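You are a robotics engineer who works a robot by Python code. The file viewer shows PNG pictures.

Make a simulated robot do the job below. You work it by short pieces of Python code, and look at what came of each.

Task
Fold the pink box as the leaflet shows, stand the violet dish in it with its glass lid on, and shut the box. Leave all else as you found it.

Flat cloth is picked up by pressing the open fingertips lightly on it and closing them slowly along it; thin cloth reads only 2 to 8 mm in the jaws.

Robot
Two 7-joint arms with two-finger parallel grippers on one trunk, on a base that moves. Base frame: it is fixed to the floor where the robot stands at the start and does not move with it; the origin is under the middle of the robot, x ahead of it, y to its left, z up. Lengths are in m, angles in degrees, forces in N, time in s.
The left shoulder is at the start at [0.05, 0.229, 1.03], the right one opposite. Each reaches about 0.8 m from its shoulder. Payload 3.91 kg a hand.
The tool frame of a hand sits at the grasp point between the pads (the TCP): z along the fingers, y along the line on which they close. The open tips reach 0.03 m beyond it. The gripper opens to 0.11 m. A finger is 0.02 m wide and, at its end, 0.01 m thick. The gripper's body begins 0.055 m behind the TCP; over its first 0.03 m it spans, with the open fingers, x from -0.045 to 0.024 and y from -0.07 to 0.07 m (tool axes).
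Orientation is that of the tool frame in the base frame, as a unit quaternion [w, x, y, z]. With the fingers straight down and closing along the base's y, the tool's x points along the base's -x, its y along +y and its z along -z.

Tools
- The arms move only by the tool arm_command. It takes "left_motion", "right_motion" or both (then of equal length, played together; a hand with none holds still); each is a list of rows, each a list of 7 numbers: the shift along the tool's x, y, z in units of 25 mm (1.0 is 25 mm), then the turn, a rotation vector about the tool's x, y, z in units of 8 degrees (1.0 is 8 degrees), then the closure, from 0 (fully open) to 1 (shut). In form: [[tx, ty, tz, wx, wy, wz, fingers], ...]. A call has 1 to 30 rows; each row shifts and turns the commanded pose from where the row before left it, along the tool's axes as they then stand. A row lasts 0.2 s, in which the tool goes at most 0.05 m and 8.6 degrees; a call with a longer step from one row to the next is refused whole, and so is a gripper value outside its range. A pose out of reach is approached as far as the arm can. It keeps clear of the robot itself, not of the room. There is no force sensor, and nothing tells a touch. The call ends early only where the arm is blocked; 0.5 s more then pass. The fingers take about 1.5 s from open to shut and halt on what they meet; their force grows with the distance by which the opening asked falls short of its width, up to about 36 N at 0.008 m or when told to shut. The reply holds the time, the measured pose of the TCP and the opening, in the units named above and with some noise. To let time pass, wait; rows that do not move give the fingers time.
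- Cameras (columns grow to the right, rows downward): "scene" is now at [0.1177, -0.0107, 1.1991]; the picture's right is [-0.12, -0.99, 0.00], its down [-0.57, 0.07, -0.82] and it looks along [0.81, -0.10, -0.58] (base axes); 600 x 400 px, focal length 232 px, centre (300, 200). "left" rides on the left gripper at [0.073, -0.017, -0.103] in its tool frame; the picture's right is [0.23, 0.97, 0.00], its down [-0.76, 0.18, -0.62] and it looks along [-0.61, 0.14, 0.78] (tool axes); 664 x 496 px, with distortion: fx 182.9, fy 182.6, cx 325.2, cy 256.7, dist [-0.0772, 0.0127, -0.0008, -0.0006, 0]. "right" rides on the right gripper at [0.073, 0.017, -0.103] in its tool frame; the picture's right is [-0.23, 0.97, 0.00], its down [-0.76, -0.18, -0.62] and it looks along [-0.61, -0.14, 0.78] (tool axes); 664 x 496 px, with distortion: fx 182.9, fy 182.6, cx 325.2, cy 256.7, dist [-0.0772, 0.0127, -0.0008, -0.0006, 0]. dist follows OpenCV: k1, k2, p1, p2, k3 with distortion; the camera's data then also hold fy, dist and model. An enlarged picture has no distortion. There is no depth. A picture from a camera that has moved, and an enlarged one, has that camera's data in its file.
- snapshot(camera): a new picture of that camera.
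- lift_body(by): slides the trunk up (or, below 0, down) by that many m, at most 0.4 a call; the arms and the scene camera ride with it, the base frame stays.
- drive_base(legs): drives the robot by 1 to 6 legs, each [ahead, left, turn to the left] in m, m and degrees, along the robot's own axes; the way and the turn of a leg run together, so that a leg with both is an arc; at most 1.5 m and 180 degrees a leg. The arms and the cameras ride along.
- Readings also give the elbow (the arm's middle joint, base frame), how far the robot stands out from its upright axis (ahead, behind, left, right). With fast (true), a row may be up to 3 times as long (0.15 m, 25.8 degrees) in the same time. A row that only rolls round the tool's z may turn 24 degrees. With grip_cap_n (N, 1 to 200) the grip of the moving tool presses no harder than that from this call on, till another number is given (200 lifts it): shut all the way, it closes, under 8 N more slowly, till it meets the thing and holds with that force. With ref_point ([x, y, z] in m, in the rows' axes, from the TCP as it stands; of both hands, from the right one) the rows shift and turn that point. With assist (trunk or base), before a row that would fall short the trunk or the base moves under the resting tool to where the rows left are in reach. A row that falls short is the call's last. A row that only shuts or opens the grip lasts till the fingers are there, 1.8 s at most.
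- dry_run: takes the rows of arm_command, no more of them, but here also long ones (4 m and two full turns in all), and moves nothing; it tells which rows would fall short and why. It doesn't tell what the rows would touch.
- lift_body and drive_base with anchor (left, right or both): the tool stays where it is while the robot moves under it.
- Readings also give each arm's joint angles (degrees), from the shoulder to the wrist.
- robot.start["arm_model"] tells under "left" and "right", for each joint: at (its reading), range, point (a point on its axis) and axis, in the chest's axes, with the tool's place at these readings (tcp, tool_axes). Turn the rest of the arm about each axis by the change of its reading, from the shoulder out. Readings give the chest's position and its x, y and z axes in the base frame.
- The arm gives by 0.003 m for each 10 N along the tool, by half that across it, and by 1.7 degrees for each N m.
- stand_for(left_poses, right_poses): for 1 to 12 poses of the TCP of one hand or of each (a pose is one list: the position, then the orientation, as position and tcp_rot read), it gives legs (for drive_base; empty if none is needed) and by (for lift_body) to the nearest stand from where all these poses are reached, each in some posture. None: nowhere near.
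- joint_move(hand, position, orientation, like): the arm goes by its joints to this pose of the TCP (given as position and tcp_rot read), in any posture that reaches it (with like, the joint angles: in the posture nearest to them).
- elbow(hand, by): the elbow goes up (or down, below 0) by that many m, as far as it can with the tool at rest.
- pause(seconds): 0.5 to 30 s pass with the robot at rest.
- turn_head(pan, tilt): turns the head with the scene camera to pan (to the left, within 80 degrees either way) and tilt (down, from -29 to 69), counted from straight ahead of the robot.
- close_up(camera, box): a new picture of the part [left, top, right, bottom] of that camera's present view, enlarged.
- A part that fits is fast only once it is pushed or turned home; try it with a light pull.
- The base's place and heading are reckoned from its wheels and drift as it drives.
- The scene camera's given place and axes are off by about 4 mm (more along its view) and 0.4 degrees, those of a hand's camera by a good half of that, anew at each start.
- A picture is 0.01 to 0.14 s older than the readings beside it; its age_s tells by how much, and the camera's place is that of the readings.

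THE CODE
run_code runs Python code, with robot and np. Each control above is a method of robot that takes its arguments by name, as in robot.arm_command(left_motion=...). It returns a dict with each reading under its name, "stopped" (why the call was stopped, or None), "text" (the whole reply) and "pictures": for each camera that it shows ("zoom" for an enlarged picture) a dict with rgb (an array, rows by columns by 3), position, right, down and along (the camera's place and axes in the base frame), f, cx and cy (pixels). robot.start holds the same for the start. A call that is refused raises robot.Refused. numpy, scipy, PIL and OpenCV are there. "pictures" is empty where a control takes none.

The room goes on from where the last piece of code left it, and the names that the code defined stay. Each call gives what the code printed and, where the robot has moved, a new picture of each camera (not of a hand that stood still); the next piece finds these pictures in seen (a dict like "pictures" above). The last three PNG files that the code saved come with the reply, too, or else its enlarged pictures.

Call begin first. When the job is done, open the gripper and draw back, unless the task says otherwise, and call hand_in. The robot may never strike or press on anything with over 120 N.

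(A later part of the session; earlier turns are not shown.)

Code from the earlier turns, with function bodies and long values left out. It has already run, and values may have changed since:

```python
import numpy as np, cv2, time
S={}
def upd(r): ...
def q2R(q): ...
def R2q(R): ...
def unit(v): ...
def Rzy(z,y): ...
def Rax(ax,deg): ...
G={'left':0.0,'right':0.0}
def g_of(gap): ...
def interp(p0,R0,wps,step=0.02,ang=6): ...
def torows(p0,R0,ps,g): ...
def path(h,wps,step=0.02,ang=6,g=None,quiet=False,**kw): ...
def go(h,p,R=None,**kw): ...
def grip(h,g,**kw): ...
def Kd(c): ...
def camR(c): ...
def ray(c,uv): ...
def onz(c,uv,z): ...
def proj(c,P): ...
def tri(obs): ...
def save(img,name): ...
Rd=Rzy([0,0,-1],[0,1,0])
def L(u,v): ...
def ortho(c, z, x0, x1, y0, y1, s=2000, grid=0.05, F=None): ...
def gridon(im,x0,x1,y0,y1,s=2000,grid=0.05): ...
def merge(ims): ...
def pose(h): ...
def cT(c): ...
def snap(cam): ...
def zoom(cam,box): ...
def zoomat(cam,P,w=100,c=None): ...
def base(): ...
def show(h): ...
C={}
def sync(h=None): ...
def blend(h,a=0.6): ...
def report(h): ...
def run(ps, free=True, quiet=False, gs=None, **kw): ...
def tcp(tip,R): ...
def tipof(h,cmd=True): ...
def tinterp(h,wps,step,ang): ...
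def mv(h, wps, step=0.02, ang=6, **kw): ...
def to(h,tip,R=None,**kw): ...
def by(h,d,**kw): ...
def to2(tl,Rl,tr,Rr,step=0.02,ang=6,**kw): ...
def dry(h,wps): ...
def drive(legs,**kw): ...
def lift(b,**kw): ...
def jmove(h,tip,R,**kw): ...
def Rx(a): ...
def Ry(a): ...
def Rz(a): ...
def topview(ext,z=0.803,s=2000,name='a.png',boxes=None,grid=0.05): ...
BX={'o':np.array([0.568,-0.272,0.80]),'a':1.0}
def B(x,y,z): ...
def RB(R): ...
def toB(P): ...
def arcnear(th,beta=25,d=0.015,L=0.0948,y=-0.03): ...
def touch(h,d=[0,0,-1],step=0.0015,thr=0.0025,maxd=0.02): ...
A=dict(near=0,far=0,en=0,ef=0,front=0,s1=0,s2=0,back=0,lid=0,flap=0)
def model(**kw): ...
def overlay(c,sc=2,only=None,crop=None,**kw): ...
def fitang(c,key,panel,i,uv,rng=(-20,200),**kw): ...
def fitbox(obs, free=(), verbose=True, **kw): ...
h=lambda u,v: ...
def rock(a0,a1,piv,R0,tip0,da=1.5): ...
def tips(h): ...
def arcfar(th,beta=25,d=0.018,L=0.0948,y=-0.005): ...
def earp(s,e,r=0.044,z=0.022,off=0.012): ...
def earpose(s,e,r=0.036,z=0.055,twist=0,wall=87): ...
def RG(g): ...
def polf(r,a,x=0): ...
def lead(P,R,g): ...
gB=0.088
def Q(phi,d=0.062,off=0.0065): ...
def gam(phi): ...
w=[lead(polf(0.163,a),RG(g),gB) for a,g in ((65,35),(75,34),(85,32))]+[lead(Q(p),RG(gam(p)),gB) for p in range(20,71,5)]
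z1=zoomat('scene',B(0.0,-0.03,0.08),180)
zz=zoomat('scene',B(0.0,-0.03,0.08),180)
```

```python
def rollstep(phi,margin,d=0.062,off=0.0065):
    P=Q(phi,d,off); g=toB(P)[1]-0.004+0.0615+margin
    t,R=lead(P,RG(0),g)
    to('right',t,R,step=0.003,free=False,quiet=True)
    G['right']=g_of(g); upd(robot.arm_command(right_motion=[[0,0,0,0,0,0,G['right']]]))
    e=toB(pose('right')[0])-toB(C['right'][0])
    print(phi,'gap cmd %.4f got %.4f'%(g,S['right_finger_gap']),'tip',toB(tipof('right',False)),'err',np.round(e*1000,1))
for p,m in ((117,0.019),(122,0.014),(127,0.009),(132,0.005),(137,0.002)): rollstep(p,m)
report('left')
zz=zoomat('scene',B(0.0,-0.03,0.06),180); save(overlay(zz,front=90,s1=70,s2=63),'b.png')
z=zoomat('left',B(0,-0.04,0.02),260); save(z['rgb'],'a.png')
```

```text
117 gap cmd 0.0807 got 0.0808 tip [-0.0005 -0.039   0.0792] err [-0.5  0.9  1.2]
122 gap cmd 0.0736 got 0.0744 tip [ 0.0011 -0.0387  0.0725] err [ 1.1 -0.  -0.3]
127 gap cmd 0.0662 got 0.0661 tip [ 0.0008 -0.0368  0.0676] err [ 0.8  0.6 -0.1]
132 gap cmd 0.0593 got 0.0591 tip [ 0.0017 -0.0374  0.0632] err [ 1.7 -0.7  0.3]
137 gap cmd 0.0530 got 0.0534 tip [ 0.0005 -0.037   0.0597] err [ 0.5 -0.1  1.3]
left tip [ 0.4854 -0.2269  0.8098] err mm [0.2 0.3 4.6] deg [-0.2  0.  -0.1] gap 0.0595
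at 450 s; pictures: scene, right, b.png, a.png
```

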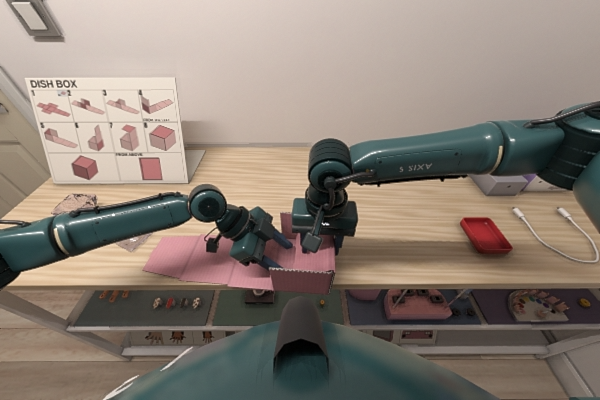

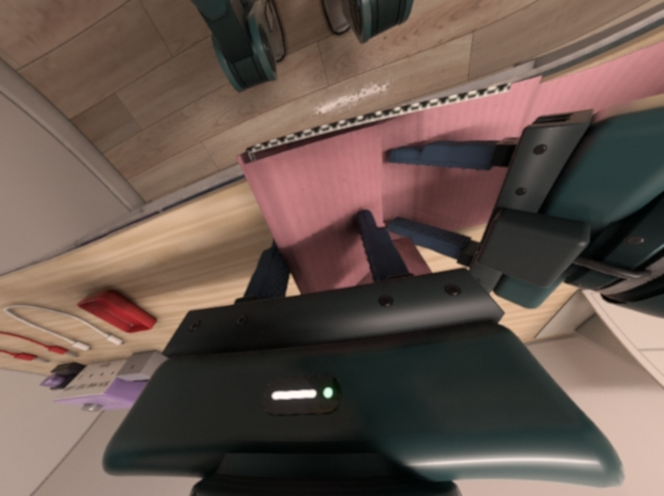

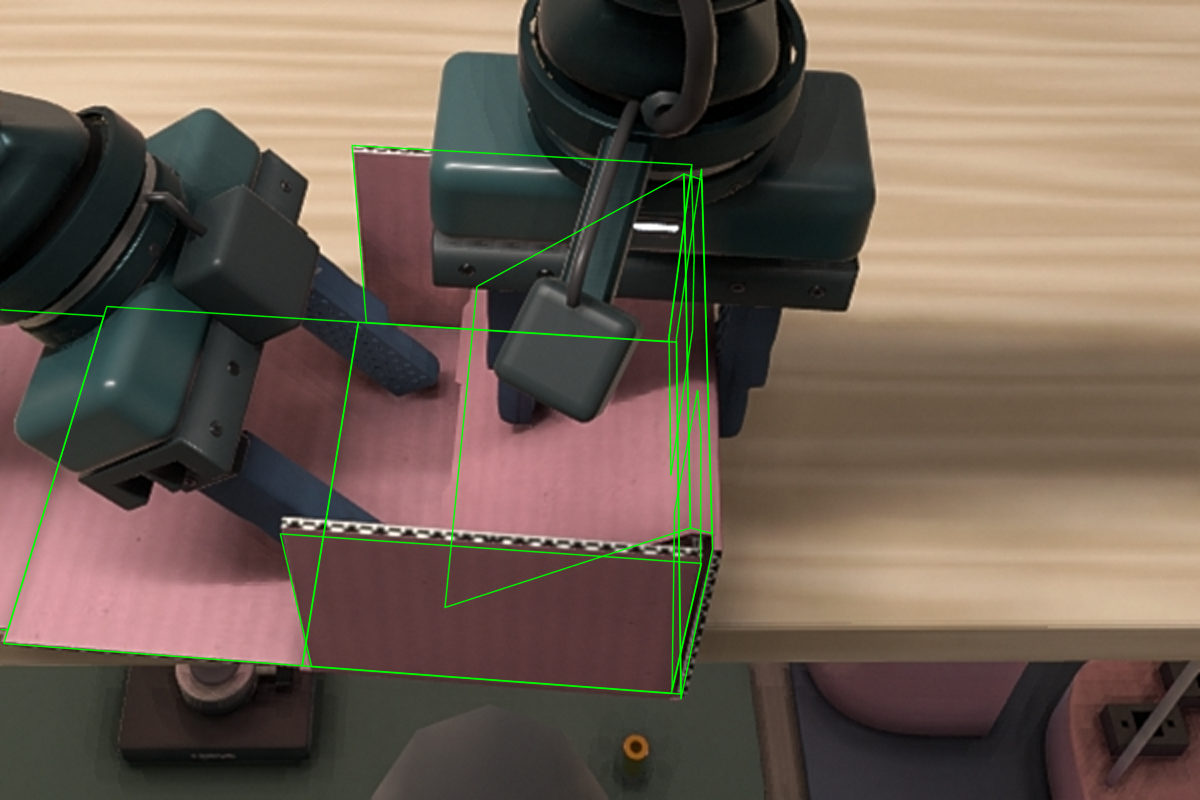

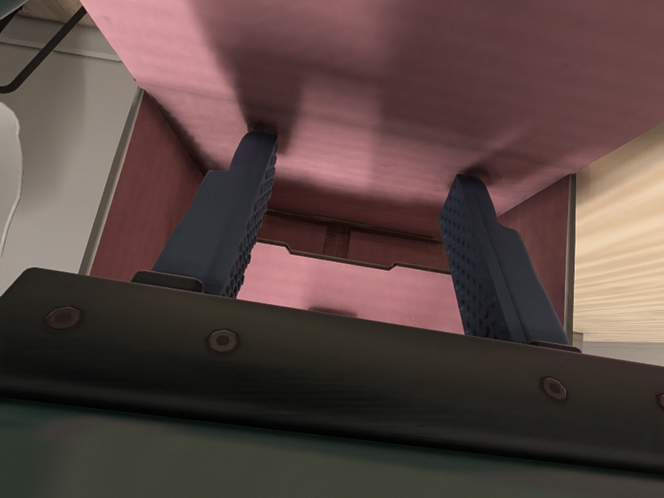

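```python
for p,m in ((142,0.001),(147,0.0005),(152,0.0005),(157,0.0005),(162,0.0005)): rollstep(p,m)
report('left')
zz=zoomat('scene',B(0.0,-0.03,0.06),180); save(overlay(zz,front=90,s1=80,s2=78),'b.png')
z=zoomat('left',B(0,-0.04,0.0),130); save(z['rgb'],'a.png')
```

```text
142 gap cmd 0.0483 got 0.0482 tip [ 0.0001 -0.0382  0.0529] err [ 0.   0.  -1.3]
147 gap cmd 0.0439 got 0.0422 tip [ 0.0009 -0.04    0.0504] err [0.9 0.2 0. ]
152 gap cmd 0.0396 got 0.0399 tip [-0.     -0.0419  0.0462] err [ 0.1  0.2 -0.7]
157 gap cmd 0.0350 got 0.0352 tip [ 0.0013 -0.0459  0.0444] err [ 1.4 -1.6  0.7]
162 gap cmd 0.0302 got 0.0307 tip [ 0.0003 -0.0469  0.0409] err [ 0.3 -0.  -0.1]
left tip [ 0.4856 -0.2275  0.8093] err mm [ 0.4 -0.3  4.1] deg [-0.2  0.  -0.1] gap 0.0595
at 457 s; pictures: scene, right, b.png, a.png
```

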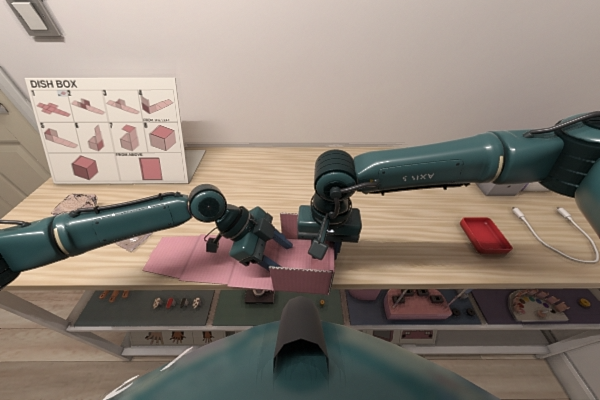

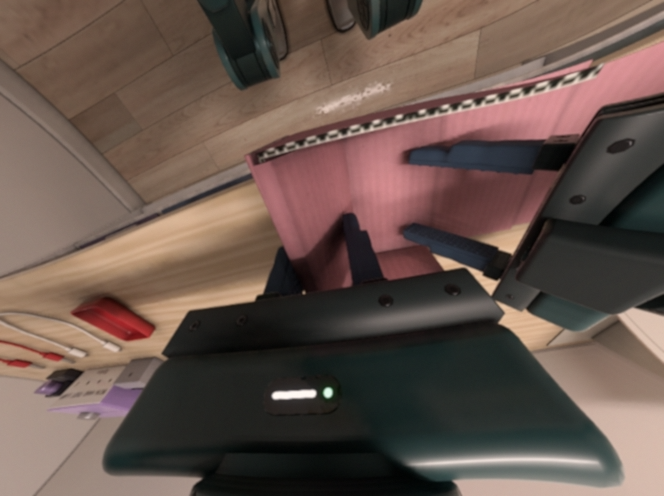

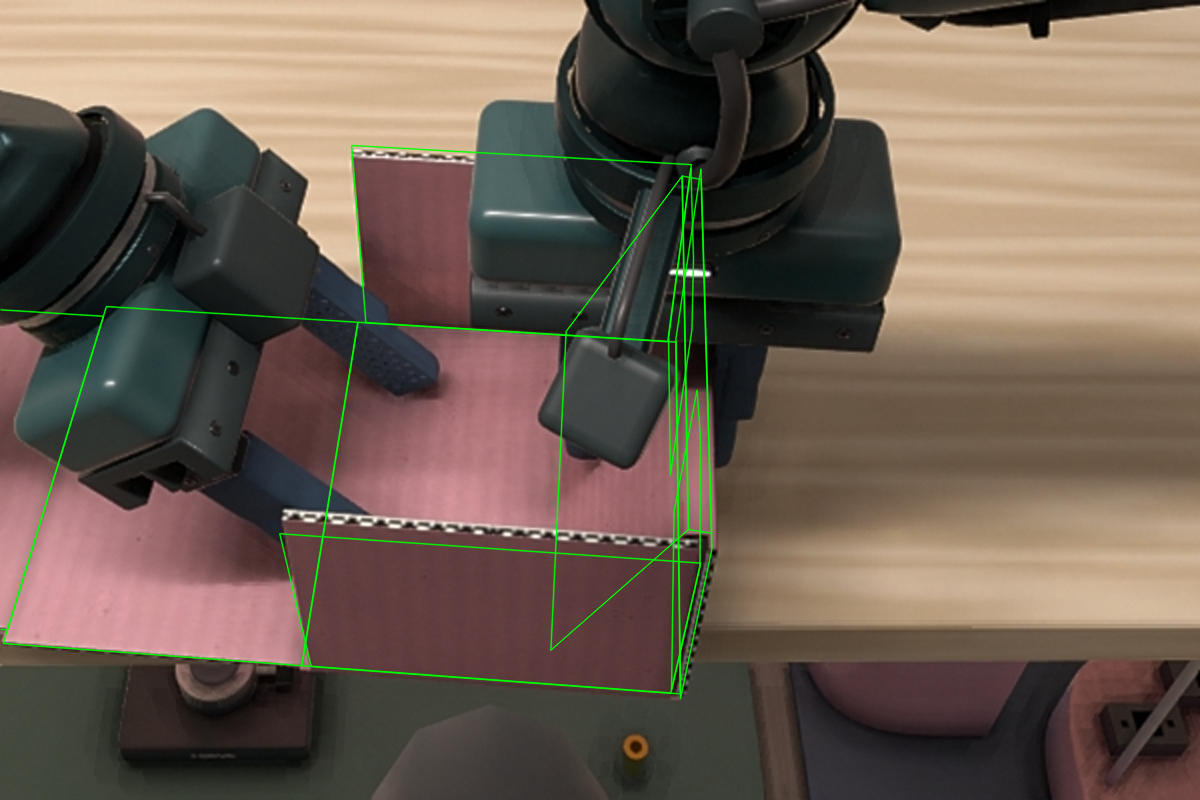

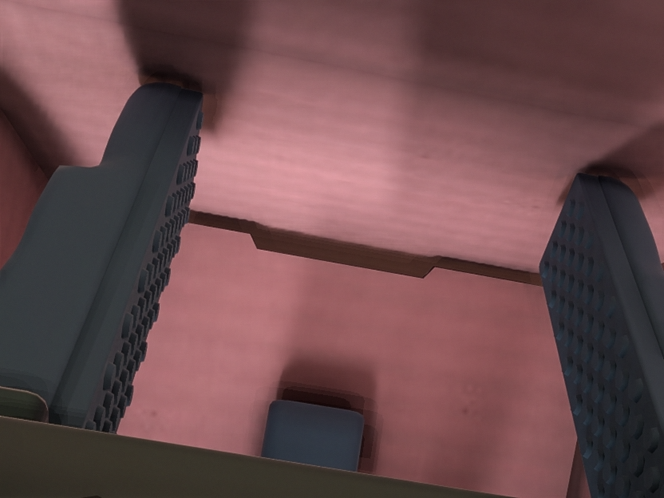

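```python
upd(robot.arm_command(right_motion=[[0,0,0,0,0,0,G['right']]],grip_cap_n=15))
def closestep(g,z):
    to('right',B(0,-0.062+g/2,z),RG(0),step=0.003,free=False,quiet=True)
    G['right']=g_of(g); upd(robot.arm_command(right_motion=[[0,0,0,0,0,0,G['right']]]))
    e=toB(pose('right')[0])-toB(C['right'][0])
    print('gap cmd %.4f got %.4f'%(g,S['right_finger_gap']),'tip',toB(tipof('right',False)),'err',np.round(e*1000,1))
closestep(0.025,0.039)
closestep(0.020,0.038)
z=zoomat('left',B(0,-0.04,0.0),130); save(z['rgb'],'a.png')
closestep(0.015,0.0375)
z=zoomat('left',B(0,-0.04,0.0),130); save(z['rgb'],'b.png')
report('left')
zz=zoomat('scene',B(0.0,-0.03,0.06),180); save(zz['rgb'],'c.png')
```

```text
gap cmd 0.0250 got 0.0254 tip [-0.0002 -0.0491  0.0384] err [-0.1  0.3 -0.6]
gap cmd 0.0200 got 0.0233 tip [ 0.0005 -0.0506  0.0391] err [0.6 1.  1.1]
gap cmd 0.0150 got 0.0228 tip [ 0.0003 -0.0515  0.0388] err [0.3 2.4 1.3]
left tip [ 0.485  -0.228   0.8082] err mm [-0.3 -0.8  2.9] deg [-0.3  0.1  0.1] gap 0.0595
at 461 s; pictures: scene, right, a.png, b.png, c.png
```

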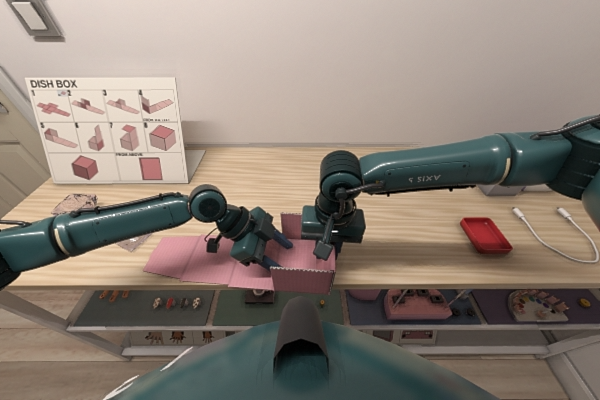

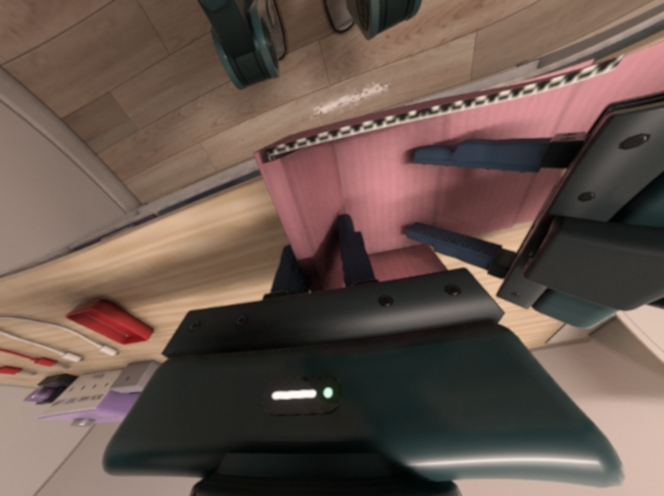

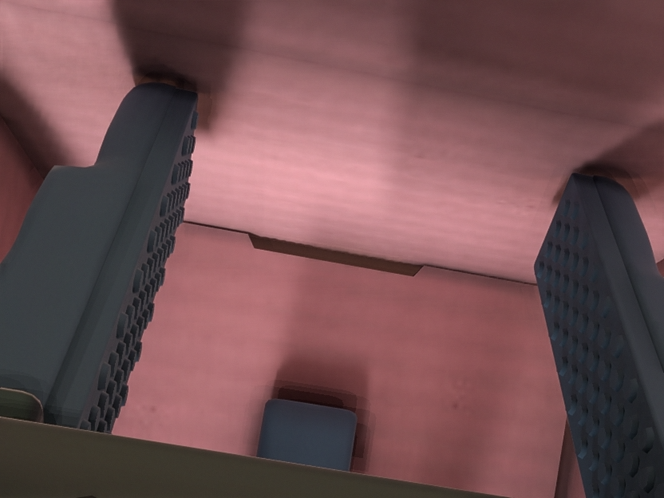

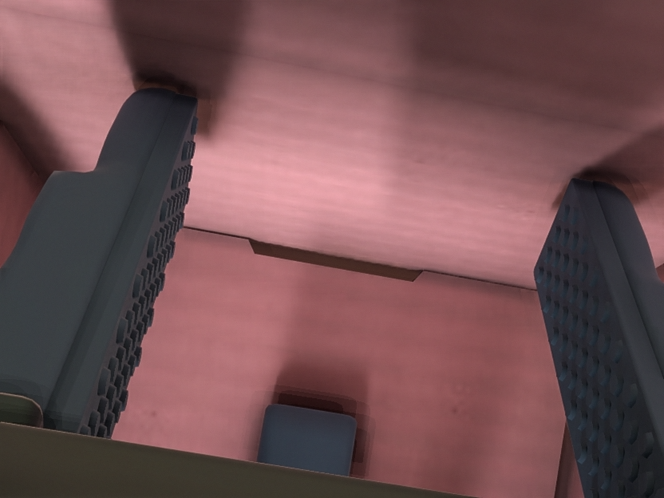

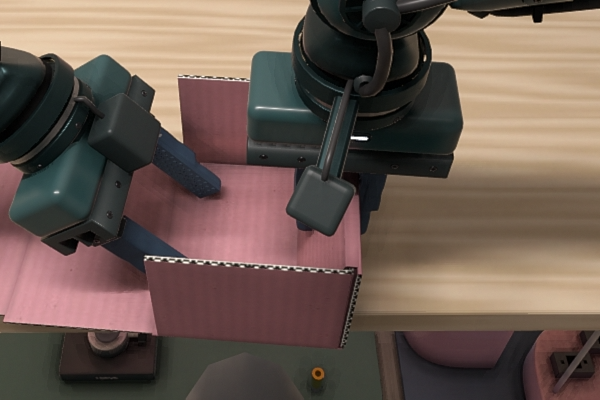

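```python
to('right',B(0,-0.050,0.038),RG(0),step=0.003,free=False,quiet=True)
grip('right',g_of(0.030))
to('right',B(0,-0.046,0.038),RG(0),step=0.003,free=False,quiet=True)
grip('right',g_of(0.036))
to('right',B(0,-0.0455,0.021),RG(0),step=0.003,free=False)
upd(robot.arm_command(right_motion=[[0,0,0,0,0,0,G['right']]],grip_cap_n=24))
closestep(0.029,0.021)
closestep(0.022,0.0215)
z=zoomat('left',B(0,-0.04,0.0),130); save(z['rgb'],'a.png')
report('left')
zz=zoomat('scene',B(0.0,-0.03,0.06),180); save(zz['rgb'],'c.png')
```

```text
right gap 0.0298
right gap 0.0365
right tip [ 0.4762 -0.3049  0.8216] err mm [-0.7  1.   0.6] deg [ 0.3 -0.  -0.2] gap 0.0365
gap cmd 0.0290 got 0.0291 tip [ 0.0012 -0.0477  0.0195] err [ 1.3 -0.3 -1.5]
gap cmd 0.0220 got 0.0237 tip [ 0.0013 -0.0512  0.0212] err [ 1.3 -0.5 -0.3]
left tip [ 0.4849 -0.2275  0.8081] err mm [-0.3 -0.3  2.9] deg [-0.1  0.1 -0.2] gap 0.0596
at 474 s; pictures: scene, right, a.png, c.png
```

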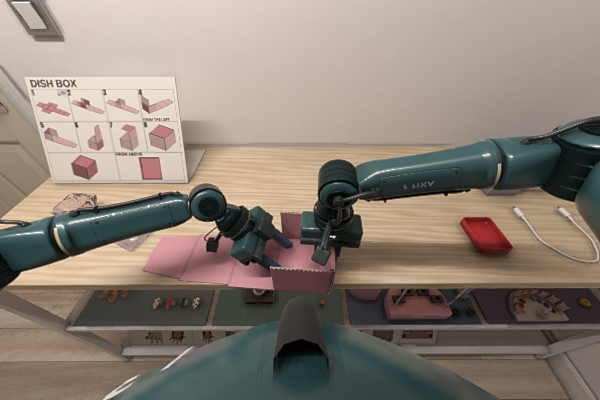

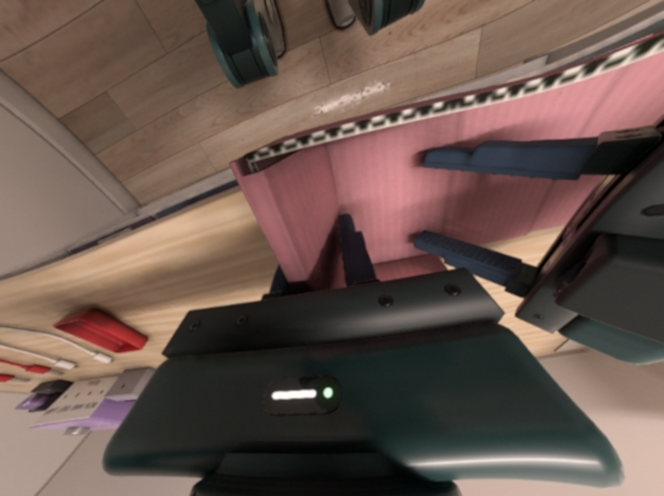

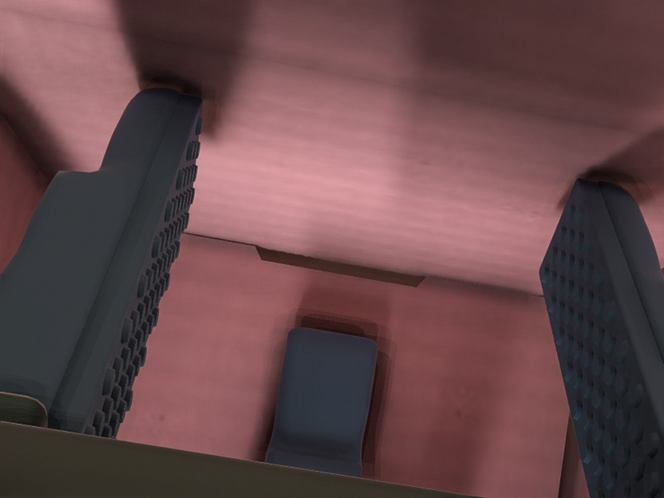

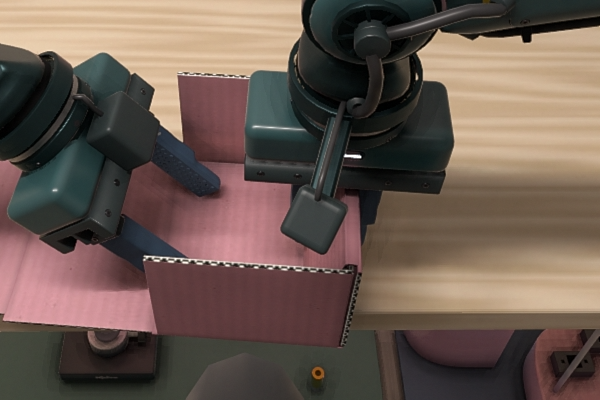

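```python
closestep(0.016,0.022)
z=zoomat('left',B(0,-0.05,0.0),130); save(z['rgb'],'a.png')
closestep(0.0105,0.022)
z=zoomat('left',B(0,-0.05,0.0),130); save(z['rgb'],'b.png')
report('left')
zz=zoomat('scene',B(0.0,-0.03,0.06),180); save(zz['rgb'],'c.png')
```

```text
gap cmd 0.0160 got 0.0193 tip [ 0.0012 -0.0525  0.0229] err [1.4 1.3 0.9]
gap cmd 0.0105 got 0.0148 tip [ 0.0005 -0.0564  0.0233] err [0.5 0.  1.3]
left tip [ 0.4862 -0.2277  0.8094] err mm [ 1.  -0.5  4.2] deg [-0.2 -0.  -0.3] gap 0.0596
at 477 s; pictures: scene, right, a.png, b.png, c.png
```

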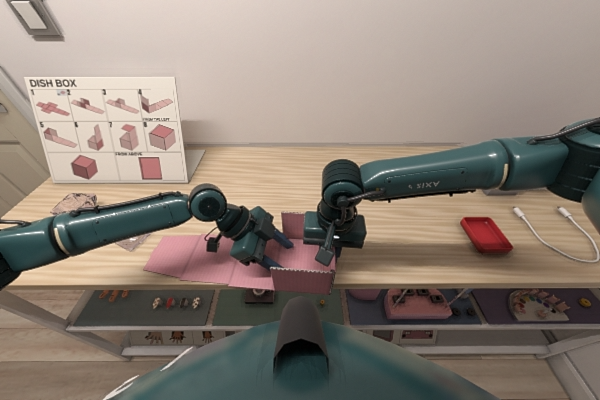

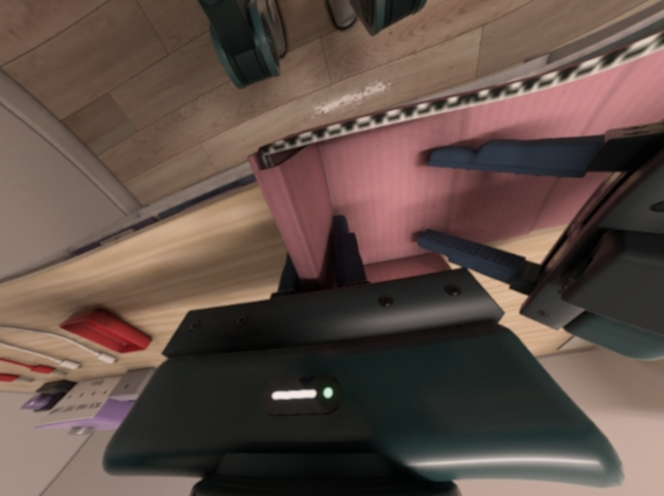

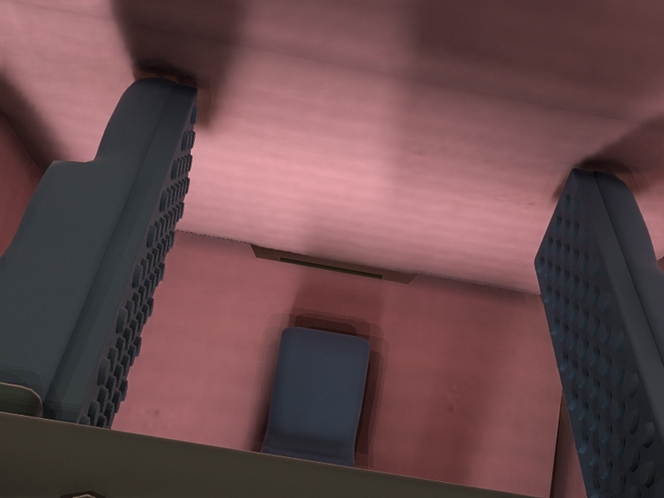

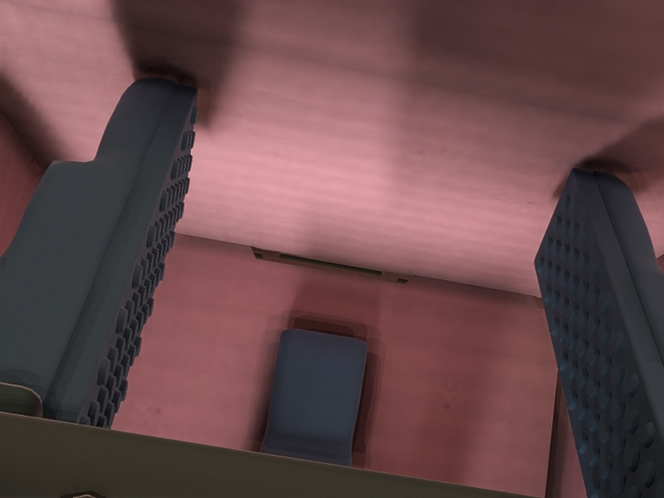

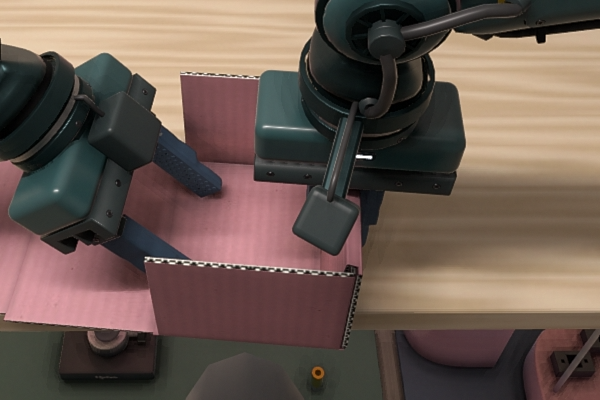

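```python
to('right',B(0,-0.0575,0.022),RG(0),step=0.003,free=False,quiet=True)
grip('right',g_of(0.004),grip_cap_n=28)
upd(robot.pause(seconds=1)); report('right')
z=zoomat('left',B(0,-0.05,0.0),130); save(z['rgb'],'b.png')
report('left')
zz=zoomat('scene',B(0.0,-0.03,0.06),150); save(zz['rgb'],'c.png')
```

```text
right gap 0.0088
right tip [ 0.4762 -0.3192  0.8232] err mm [ 0.1 -1.   1.2] deg [-0.1 -0.1 -0.3] gap 0.0087
left tip [ 0.4865 -0.2271  0.8094] err mm [1.3 0.1 4.2] deg [-0.1 -0.1 -0.2] gap 0.0596
at 479 s; pictures: scene, right, b.png, c.png
```

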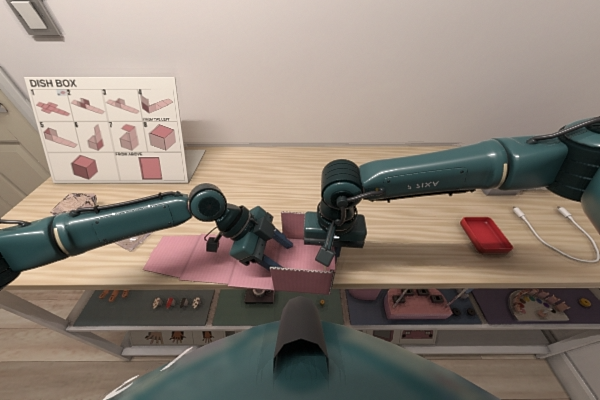

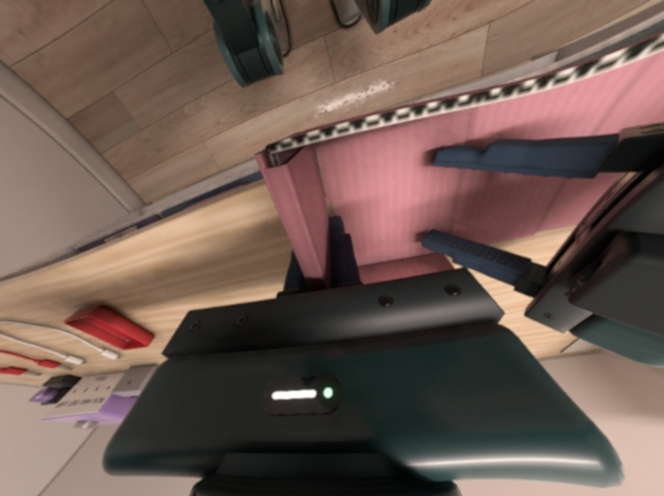

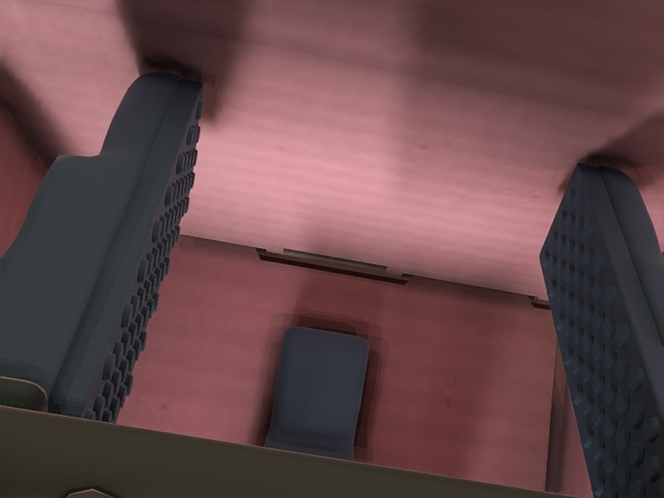

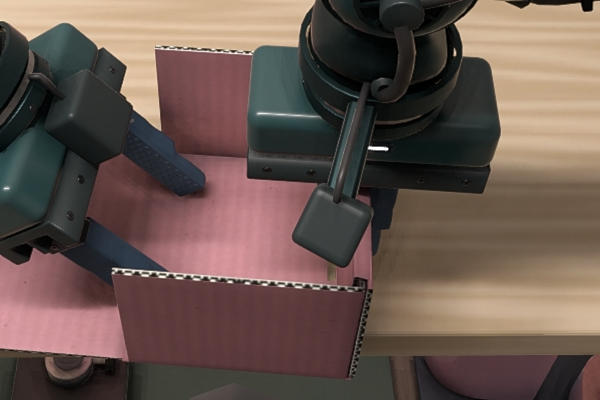

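```python
upd(robot.pause(seconds=12))
grip('right',g_of(0.0105))
upd(robot.pause(seconds=1))
z=zoomat('left',B(0,-0.05,0.0),130); save(z['rgb'],'a.png')
grip('right',g_of(0.022))
upd(robot.pause(seconds=1))
z=zoomat('left',B(0,-0.05,0.0),130); save(z['rgb'],'b.png')
zz=zoomat('scene',B(0.0,-0.03,0.06),150); save(zz['rgb'],'c.png')
```

```text
right gap 0.0109
right gap 0.0222
at 494 s; pictures: scene, right, a.png, b.png, c.png
```

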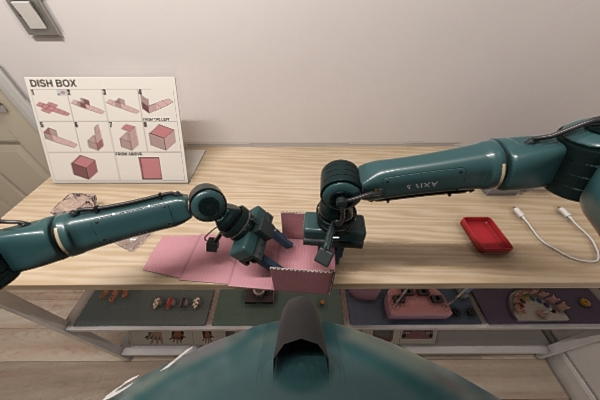

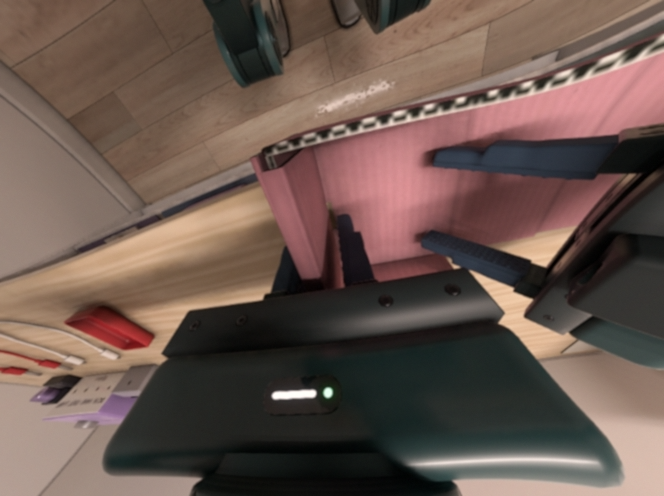

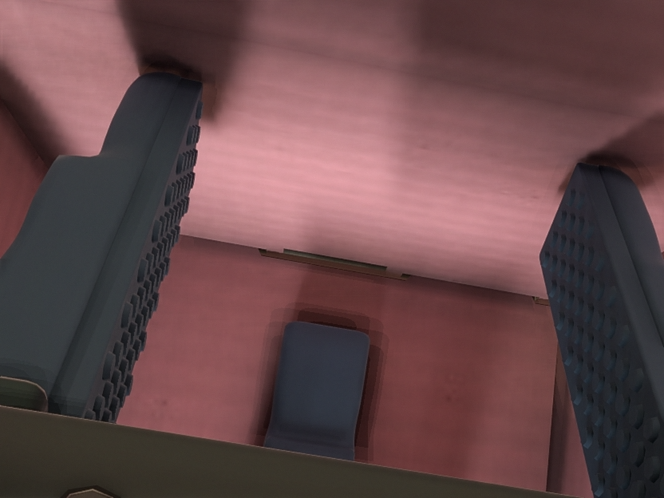

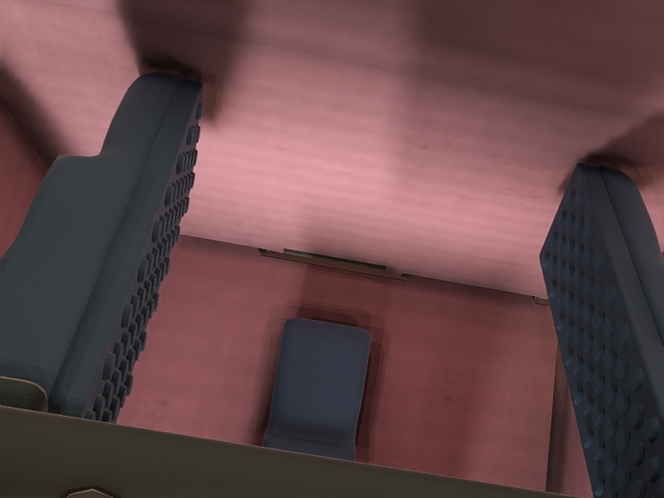

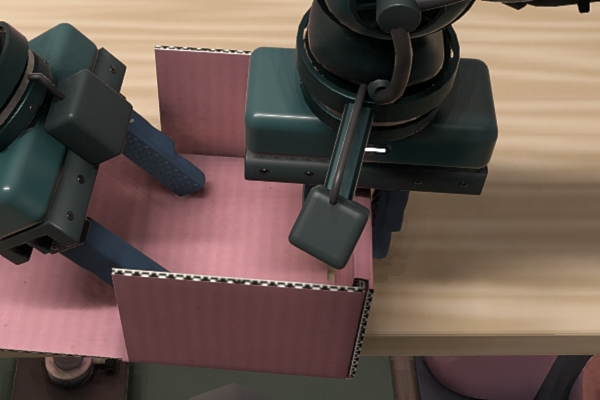

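```python
grip('right',g_of(0.03),grip_cap_n=200)
to('right',B(0,-0.0575,0.125),RG(0),step=0.012)
to('right',B(0,-0.17,0.13),RG(0),quiet=True)
A.update(front=90,s1=90,s2=90,near=90,far=90,en=90,ef=90)
zz=zoomat('scene',B(0.0,-0.02,0.05),130); save(overlay(zz),'c.png')
z=zoomat('left',B(0,-0.05,0.0),160); save(z['rgb'],'b.png')
z=zoomat('right',B(0,-0.05,0.07),200); save(z['rgb'],'a.png')
```

```text
right gap 0.0302
right tip [ 0.4754 -0.3178  0.9241] err mm [-0.7  0.3 -0.9] deg [-0.1 -0.1 -0.4] gap 0.0302
at 499 s; pictures: scene, right, c.png, b.png, a.png
```

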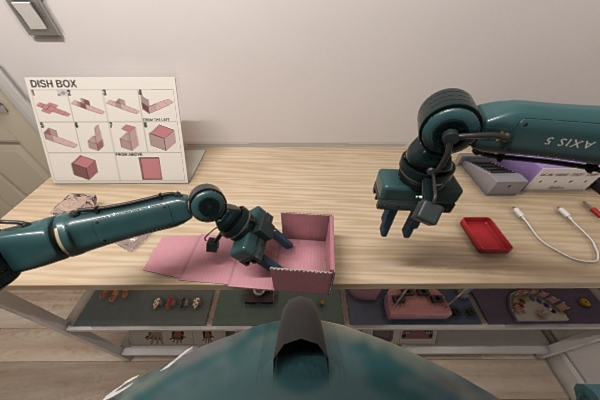

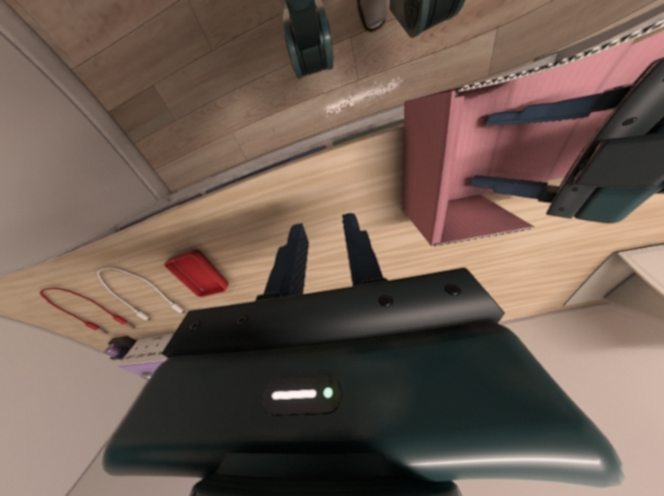

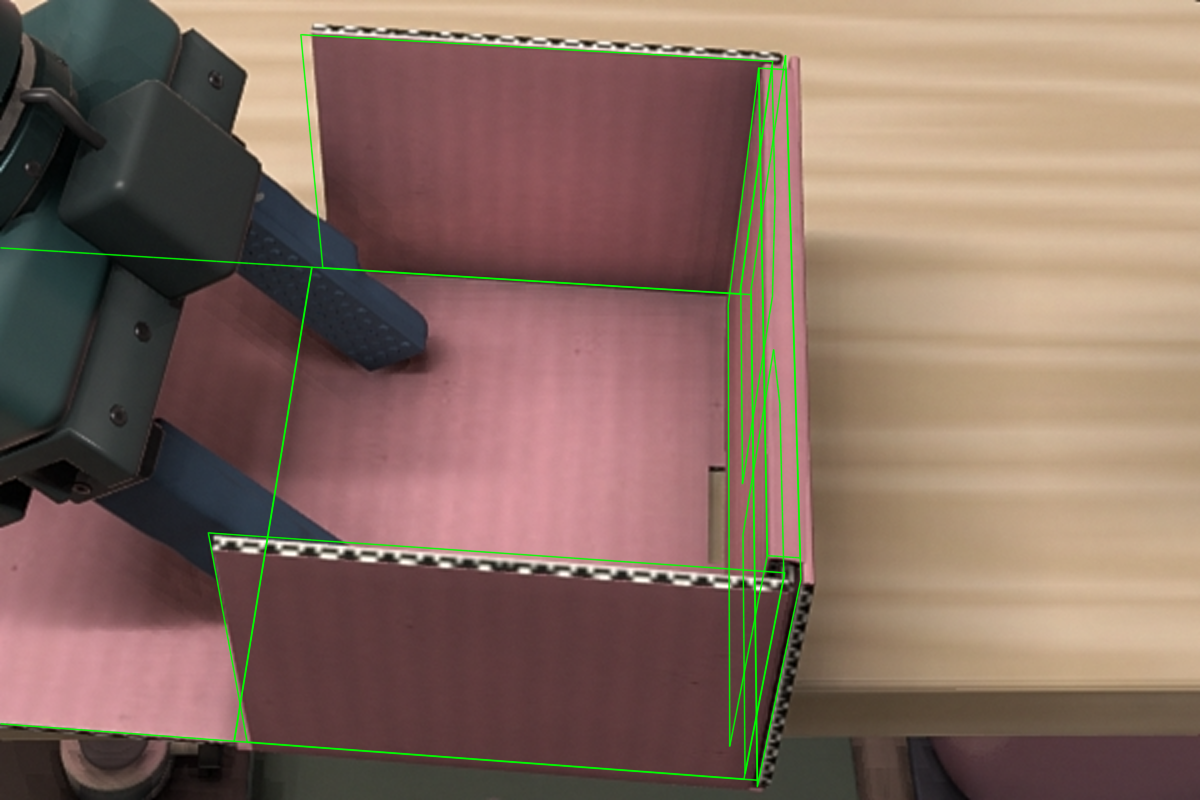

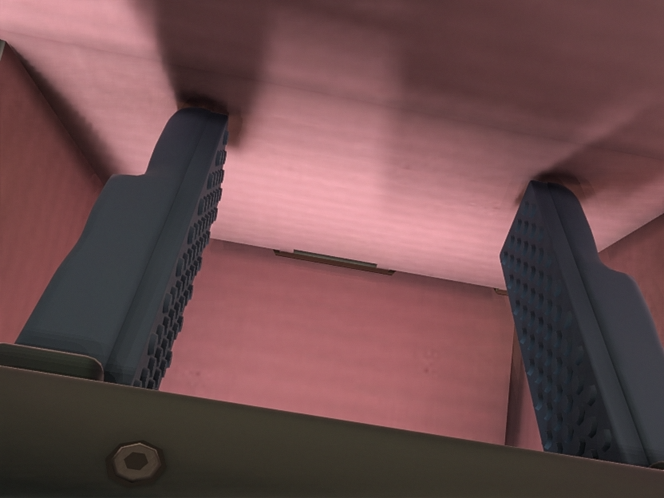

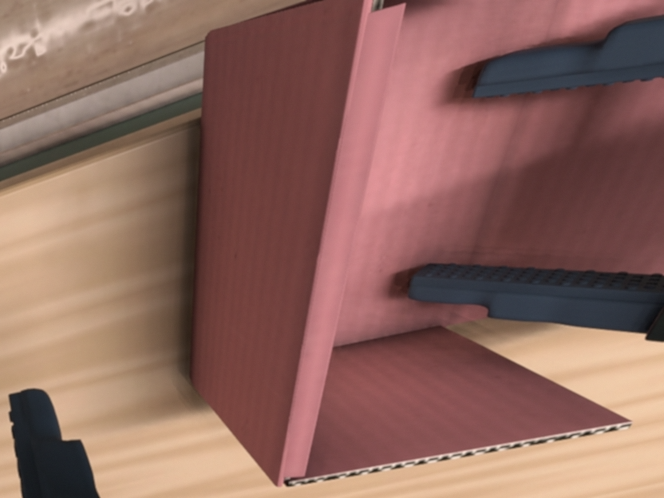

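```python
BX['o']=BX['o']+[0,-0.001,0]
grip('right',1.0)
to('right',B(0,-0.053,0.125),RG(0),quiet=True)
to('right',B(0,-0.053,0.107),RG(0),step=0.008)
touch('right',thr=0.002,step=0.001,maxd=0.012)
upd(robot.pause(seconds=10)); report('right')
z=zoomat('left',B(0,-0.05,0.0),110); save(z['rgb'],'a.png')
by('right',[0,0,0.025],step=0.008,free=False,quiet=True)
z=zoomat('left',B(0,-0.05,0.0),110); save(z['rgb'],'b.png')
```

```text
right gap 0.0001
right tip [ 0.4755 -0.3141  0.9067] err mm [-0.8  0.5 -0.3] deg [0.  0.1 0.4] gap 0.0001
right tip [ 0.4779 -0.3134  0.8987] err mm [2.  0.9 2.9] deg [-0.  -0.1  0.2] gap 0.0001
right tip [ 0.4779 -0.3133  0.8986] err mm [2.1 1.  2.8] deg [-0.  -0.1  0.2] gap 0.0001
at 518 s; pictures: scene, right, a.png, b.png
```

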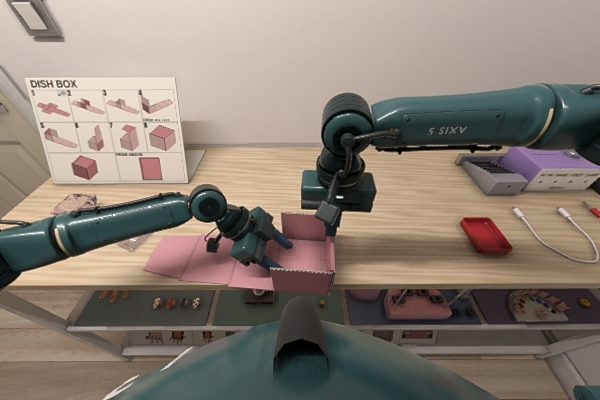

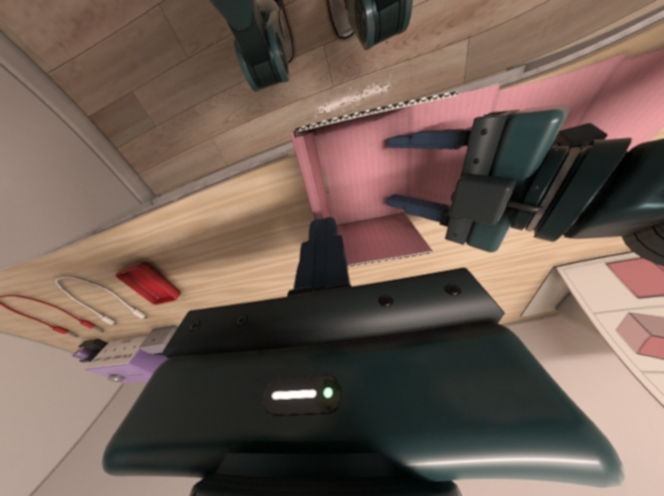

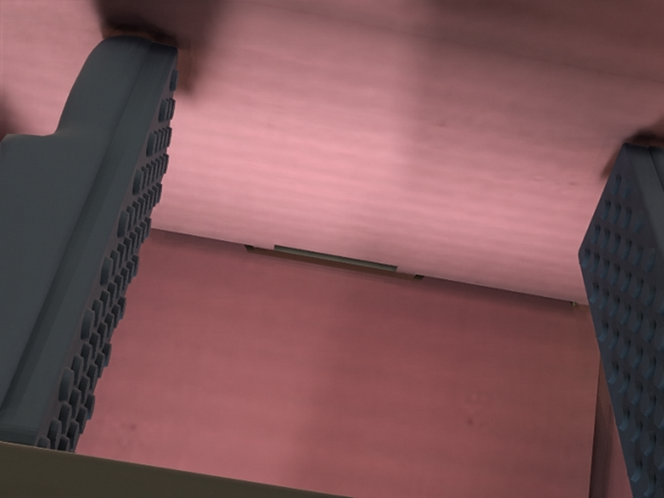

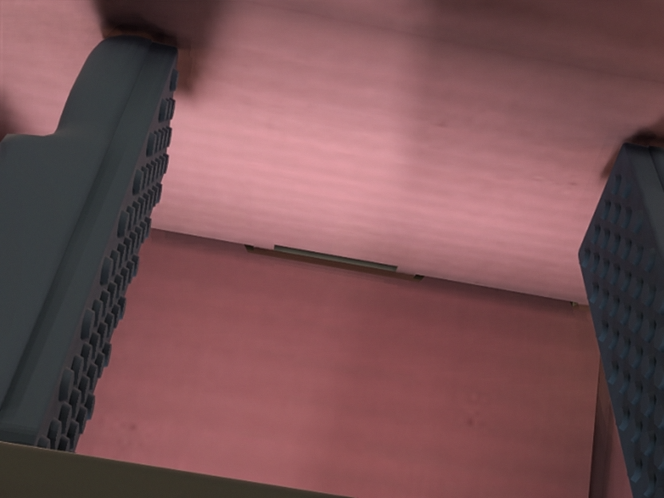

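```python
by('left',[0,0.003,0.015],step=0.005,free=False,quiet=True)
to('left',B(0.0,0.14,0.07),C['left'][1],quiet=True)
to('left',B(0.0,0.20,0.14),RB(Rz(-45)@Rd),quiet=True)
to('right',B(0.03,-0.15,0.14),RG(0),quiet=True)
drive([[-0.13,0.0,0]])
zz=zoomat('scene',B(0.0,0.06,0.03),190); save(overlay(zz),'a.png')
show('left'); show('right')
```

```text
base [-0.0338 -0.2575 -0.3   ]
left p [ 0.3685 -0.0634  0.9712] z [ 0.002   0.0035 -1.    ] y [0.7595 0.6505 0.0038] gap 0.0596 q [88.8, 50.5, -80.2, 116.3, 93.3, -98.5, 16.5] el [0.2303 0.1989 1.1158]
right p [ 0.371  -0.4152  0.9714] z [-0.0022 -0.0017 -1.    ] y [ 0.071   0.9975 -0.0019] gap 0.0001 q [101.6, 44.5, -95.4, 114.4, -81.3, 89.2, -106.6] el [ 0.2477 -0.6888  1.1611]
at 527 s; pictures: scene, right, left, a.png
```

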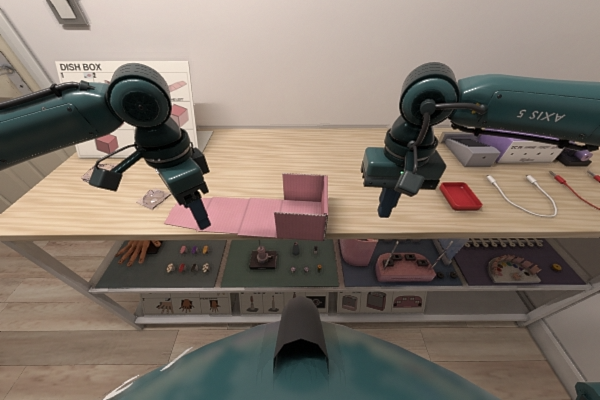

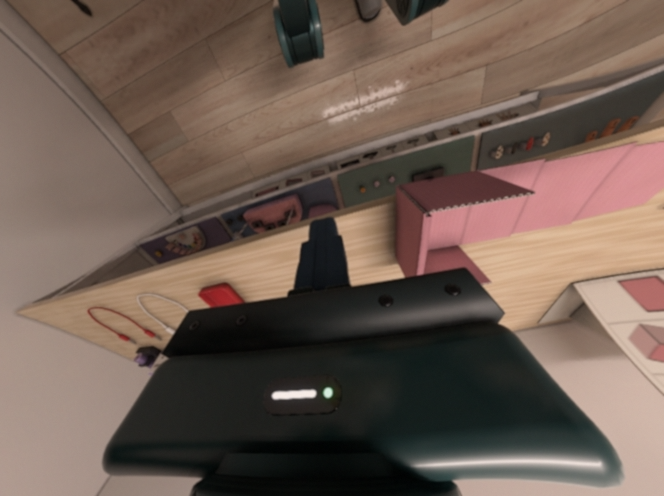

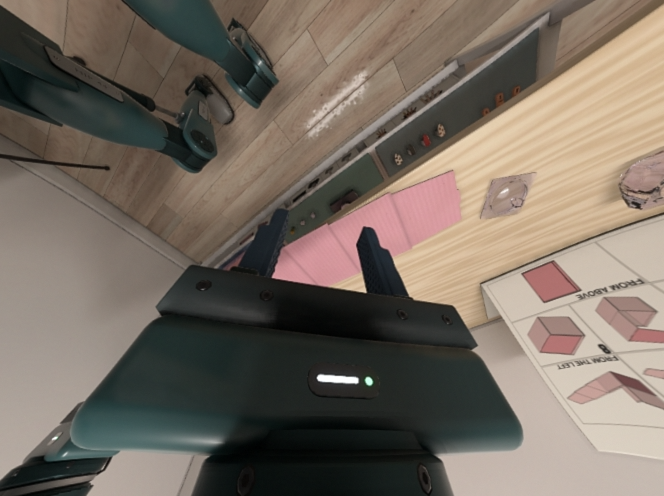

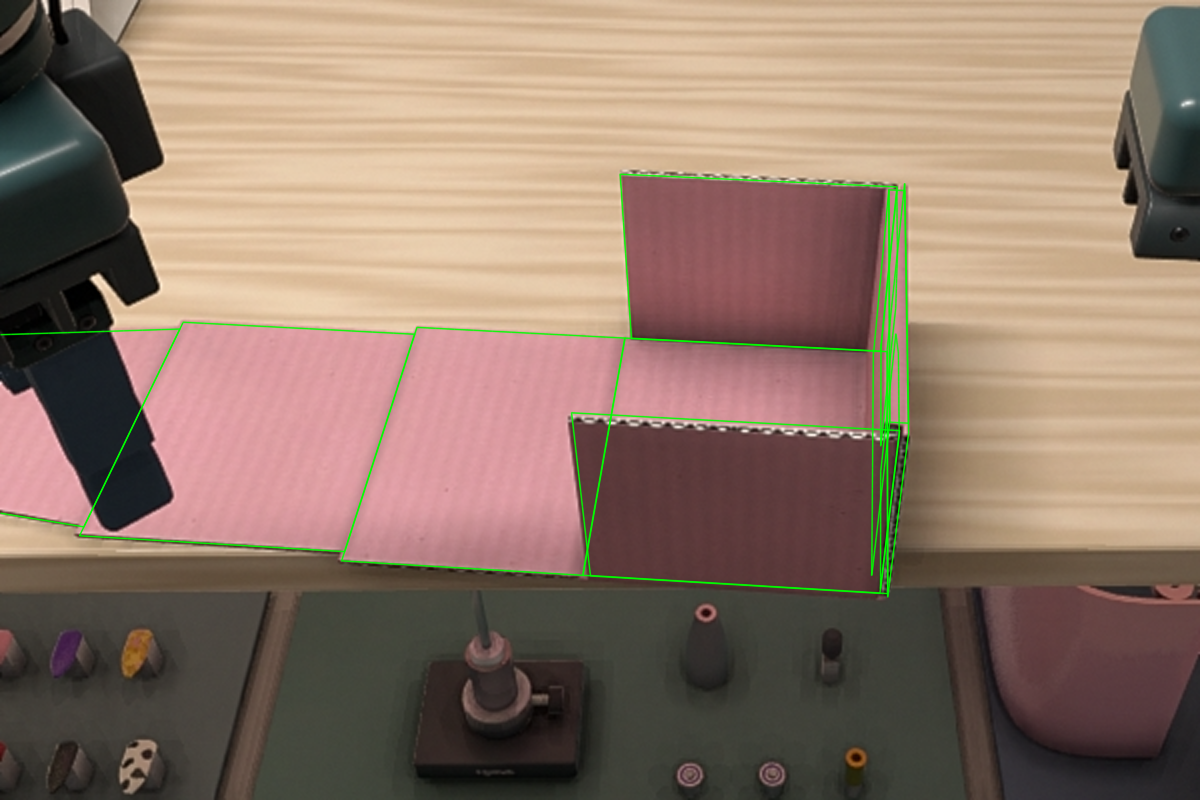

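```python
grip('right',g_of(0.03))
to('right',B(0,-0.0565,0.125),RG(0),quiet=True)
to('right',B(0,-0.0565,0.105),RG(0),step=0.01,quiet=True)
to('right',B(0,-0.0565,0.05),RG(0),step=0.012)
grip('right',g_of(0.005),grip_cap_n=18)
report('right')
def carry(o,a,z=0.05,**kw):
    BX['o']=np.array([o[0],o[1],0.8]); BX['a']=a
    to('right',B(0,-0.0565,z),RG(0),free=False,**kw)
pf=B(0,-0.0565,0)
o=pf+Rz(3)@np.array([0,0.0565,0])
carry(o,3,z=0.0505,step=0.004,ang=1)
def RHz(rho,sgn=1,tilt=0):
    u=np.array([0,np.cos(np.radians(rho)),np.sin(np.radians(rho))]); z=np.array([1.,0,0]); x=sgn*u
    return RB(Ry(tilt)@np.column_stack([x,np.cross(z,x),z]))
grip('left',1.0)
for rho in (-90,0,-180):
    print(rho)
    dry('left',[(B(-0.10,0.16,0.10),RB(Ry(-45)@Rd)),(B(-0.10,0.16,0.05),RHz(-90)),(B(-0.10,0.14,-0.012),RHz(rho)),(B(-0.048,0.14,-0.012),RHz(rho)),(B(-0.03,0.07,0.08),RHz(rho))])
```

```text
right gap 0.0299
right tip [ 0.4759 -0.3185  0.8495] err mm [-0.3 -0.5 -0.5] deg [ 0.2 -0.1 -0.2] gap 0.0299
right gap 0.0091
right tip [ 0.4764 -0.3184  0.8503] err mm [ 0.4 -0.   0.6] deg [-0.  -0.  -0.1] gap 0.0091
right tip [ 0.4767 -0.3179  0.8503] err mm [ 0.5  0.1 -0.2] deg [ 0.2 -0.1 -0.2] gap 0.009
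left gap 0.0001
-90
left left hand would fall short: row 1, 2, 3 (row 1: joint 4 at its end (1 is at the shoulder); short by 0.009 m and 9.0 degrees; another posture of the arm reaches the last pose; with assist the robot looks for a place from which the rows are in reach)
0
left left hand would fall short: row 1, 2, 3 (row 1: joint 4 at its end (1 is at the shoulder); short by 0.009 m and 9.0 degrees; another posture of the arm reaches the last pose; with assist the robot looks for a place from which the rows are in reach)
-180
left left hand would fall short: row 1, 2, 3, 4, 5 (row 1: joint 4 at its end (1 is at the shoulder); short by 0.009 m and 9.0 degrees; another posture of the arm reaches the last pose; with assist the robot looks for a place from which the rows are in reach)
at 537 s; pictures: scene, right, left
```

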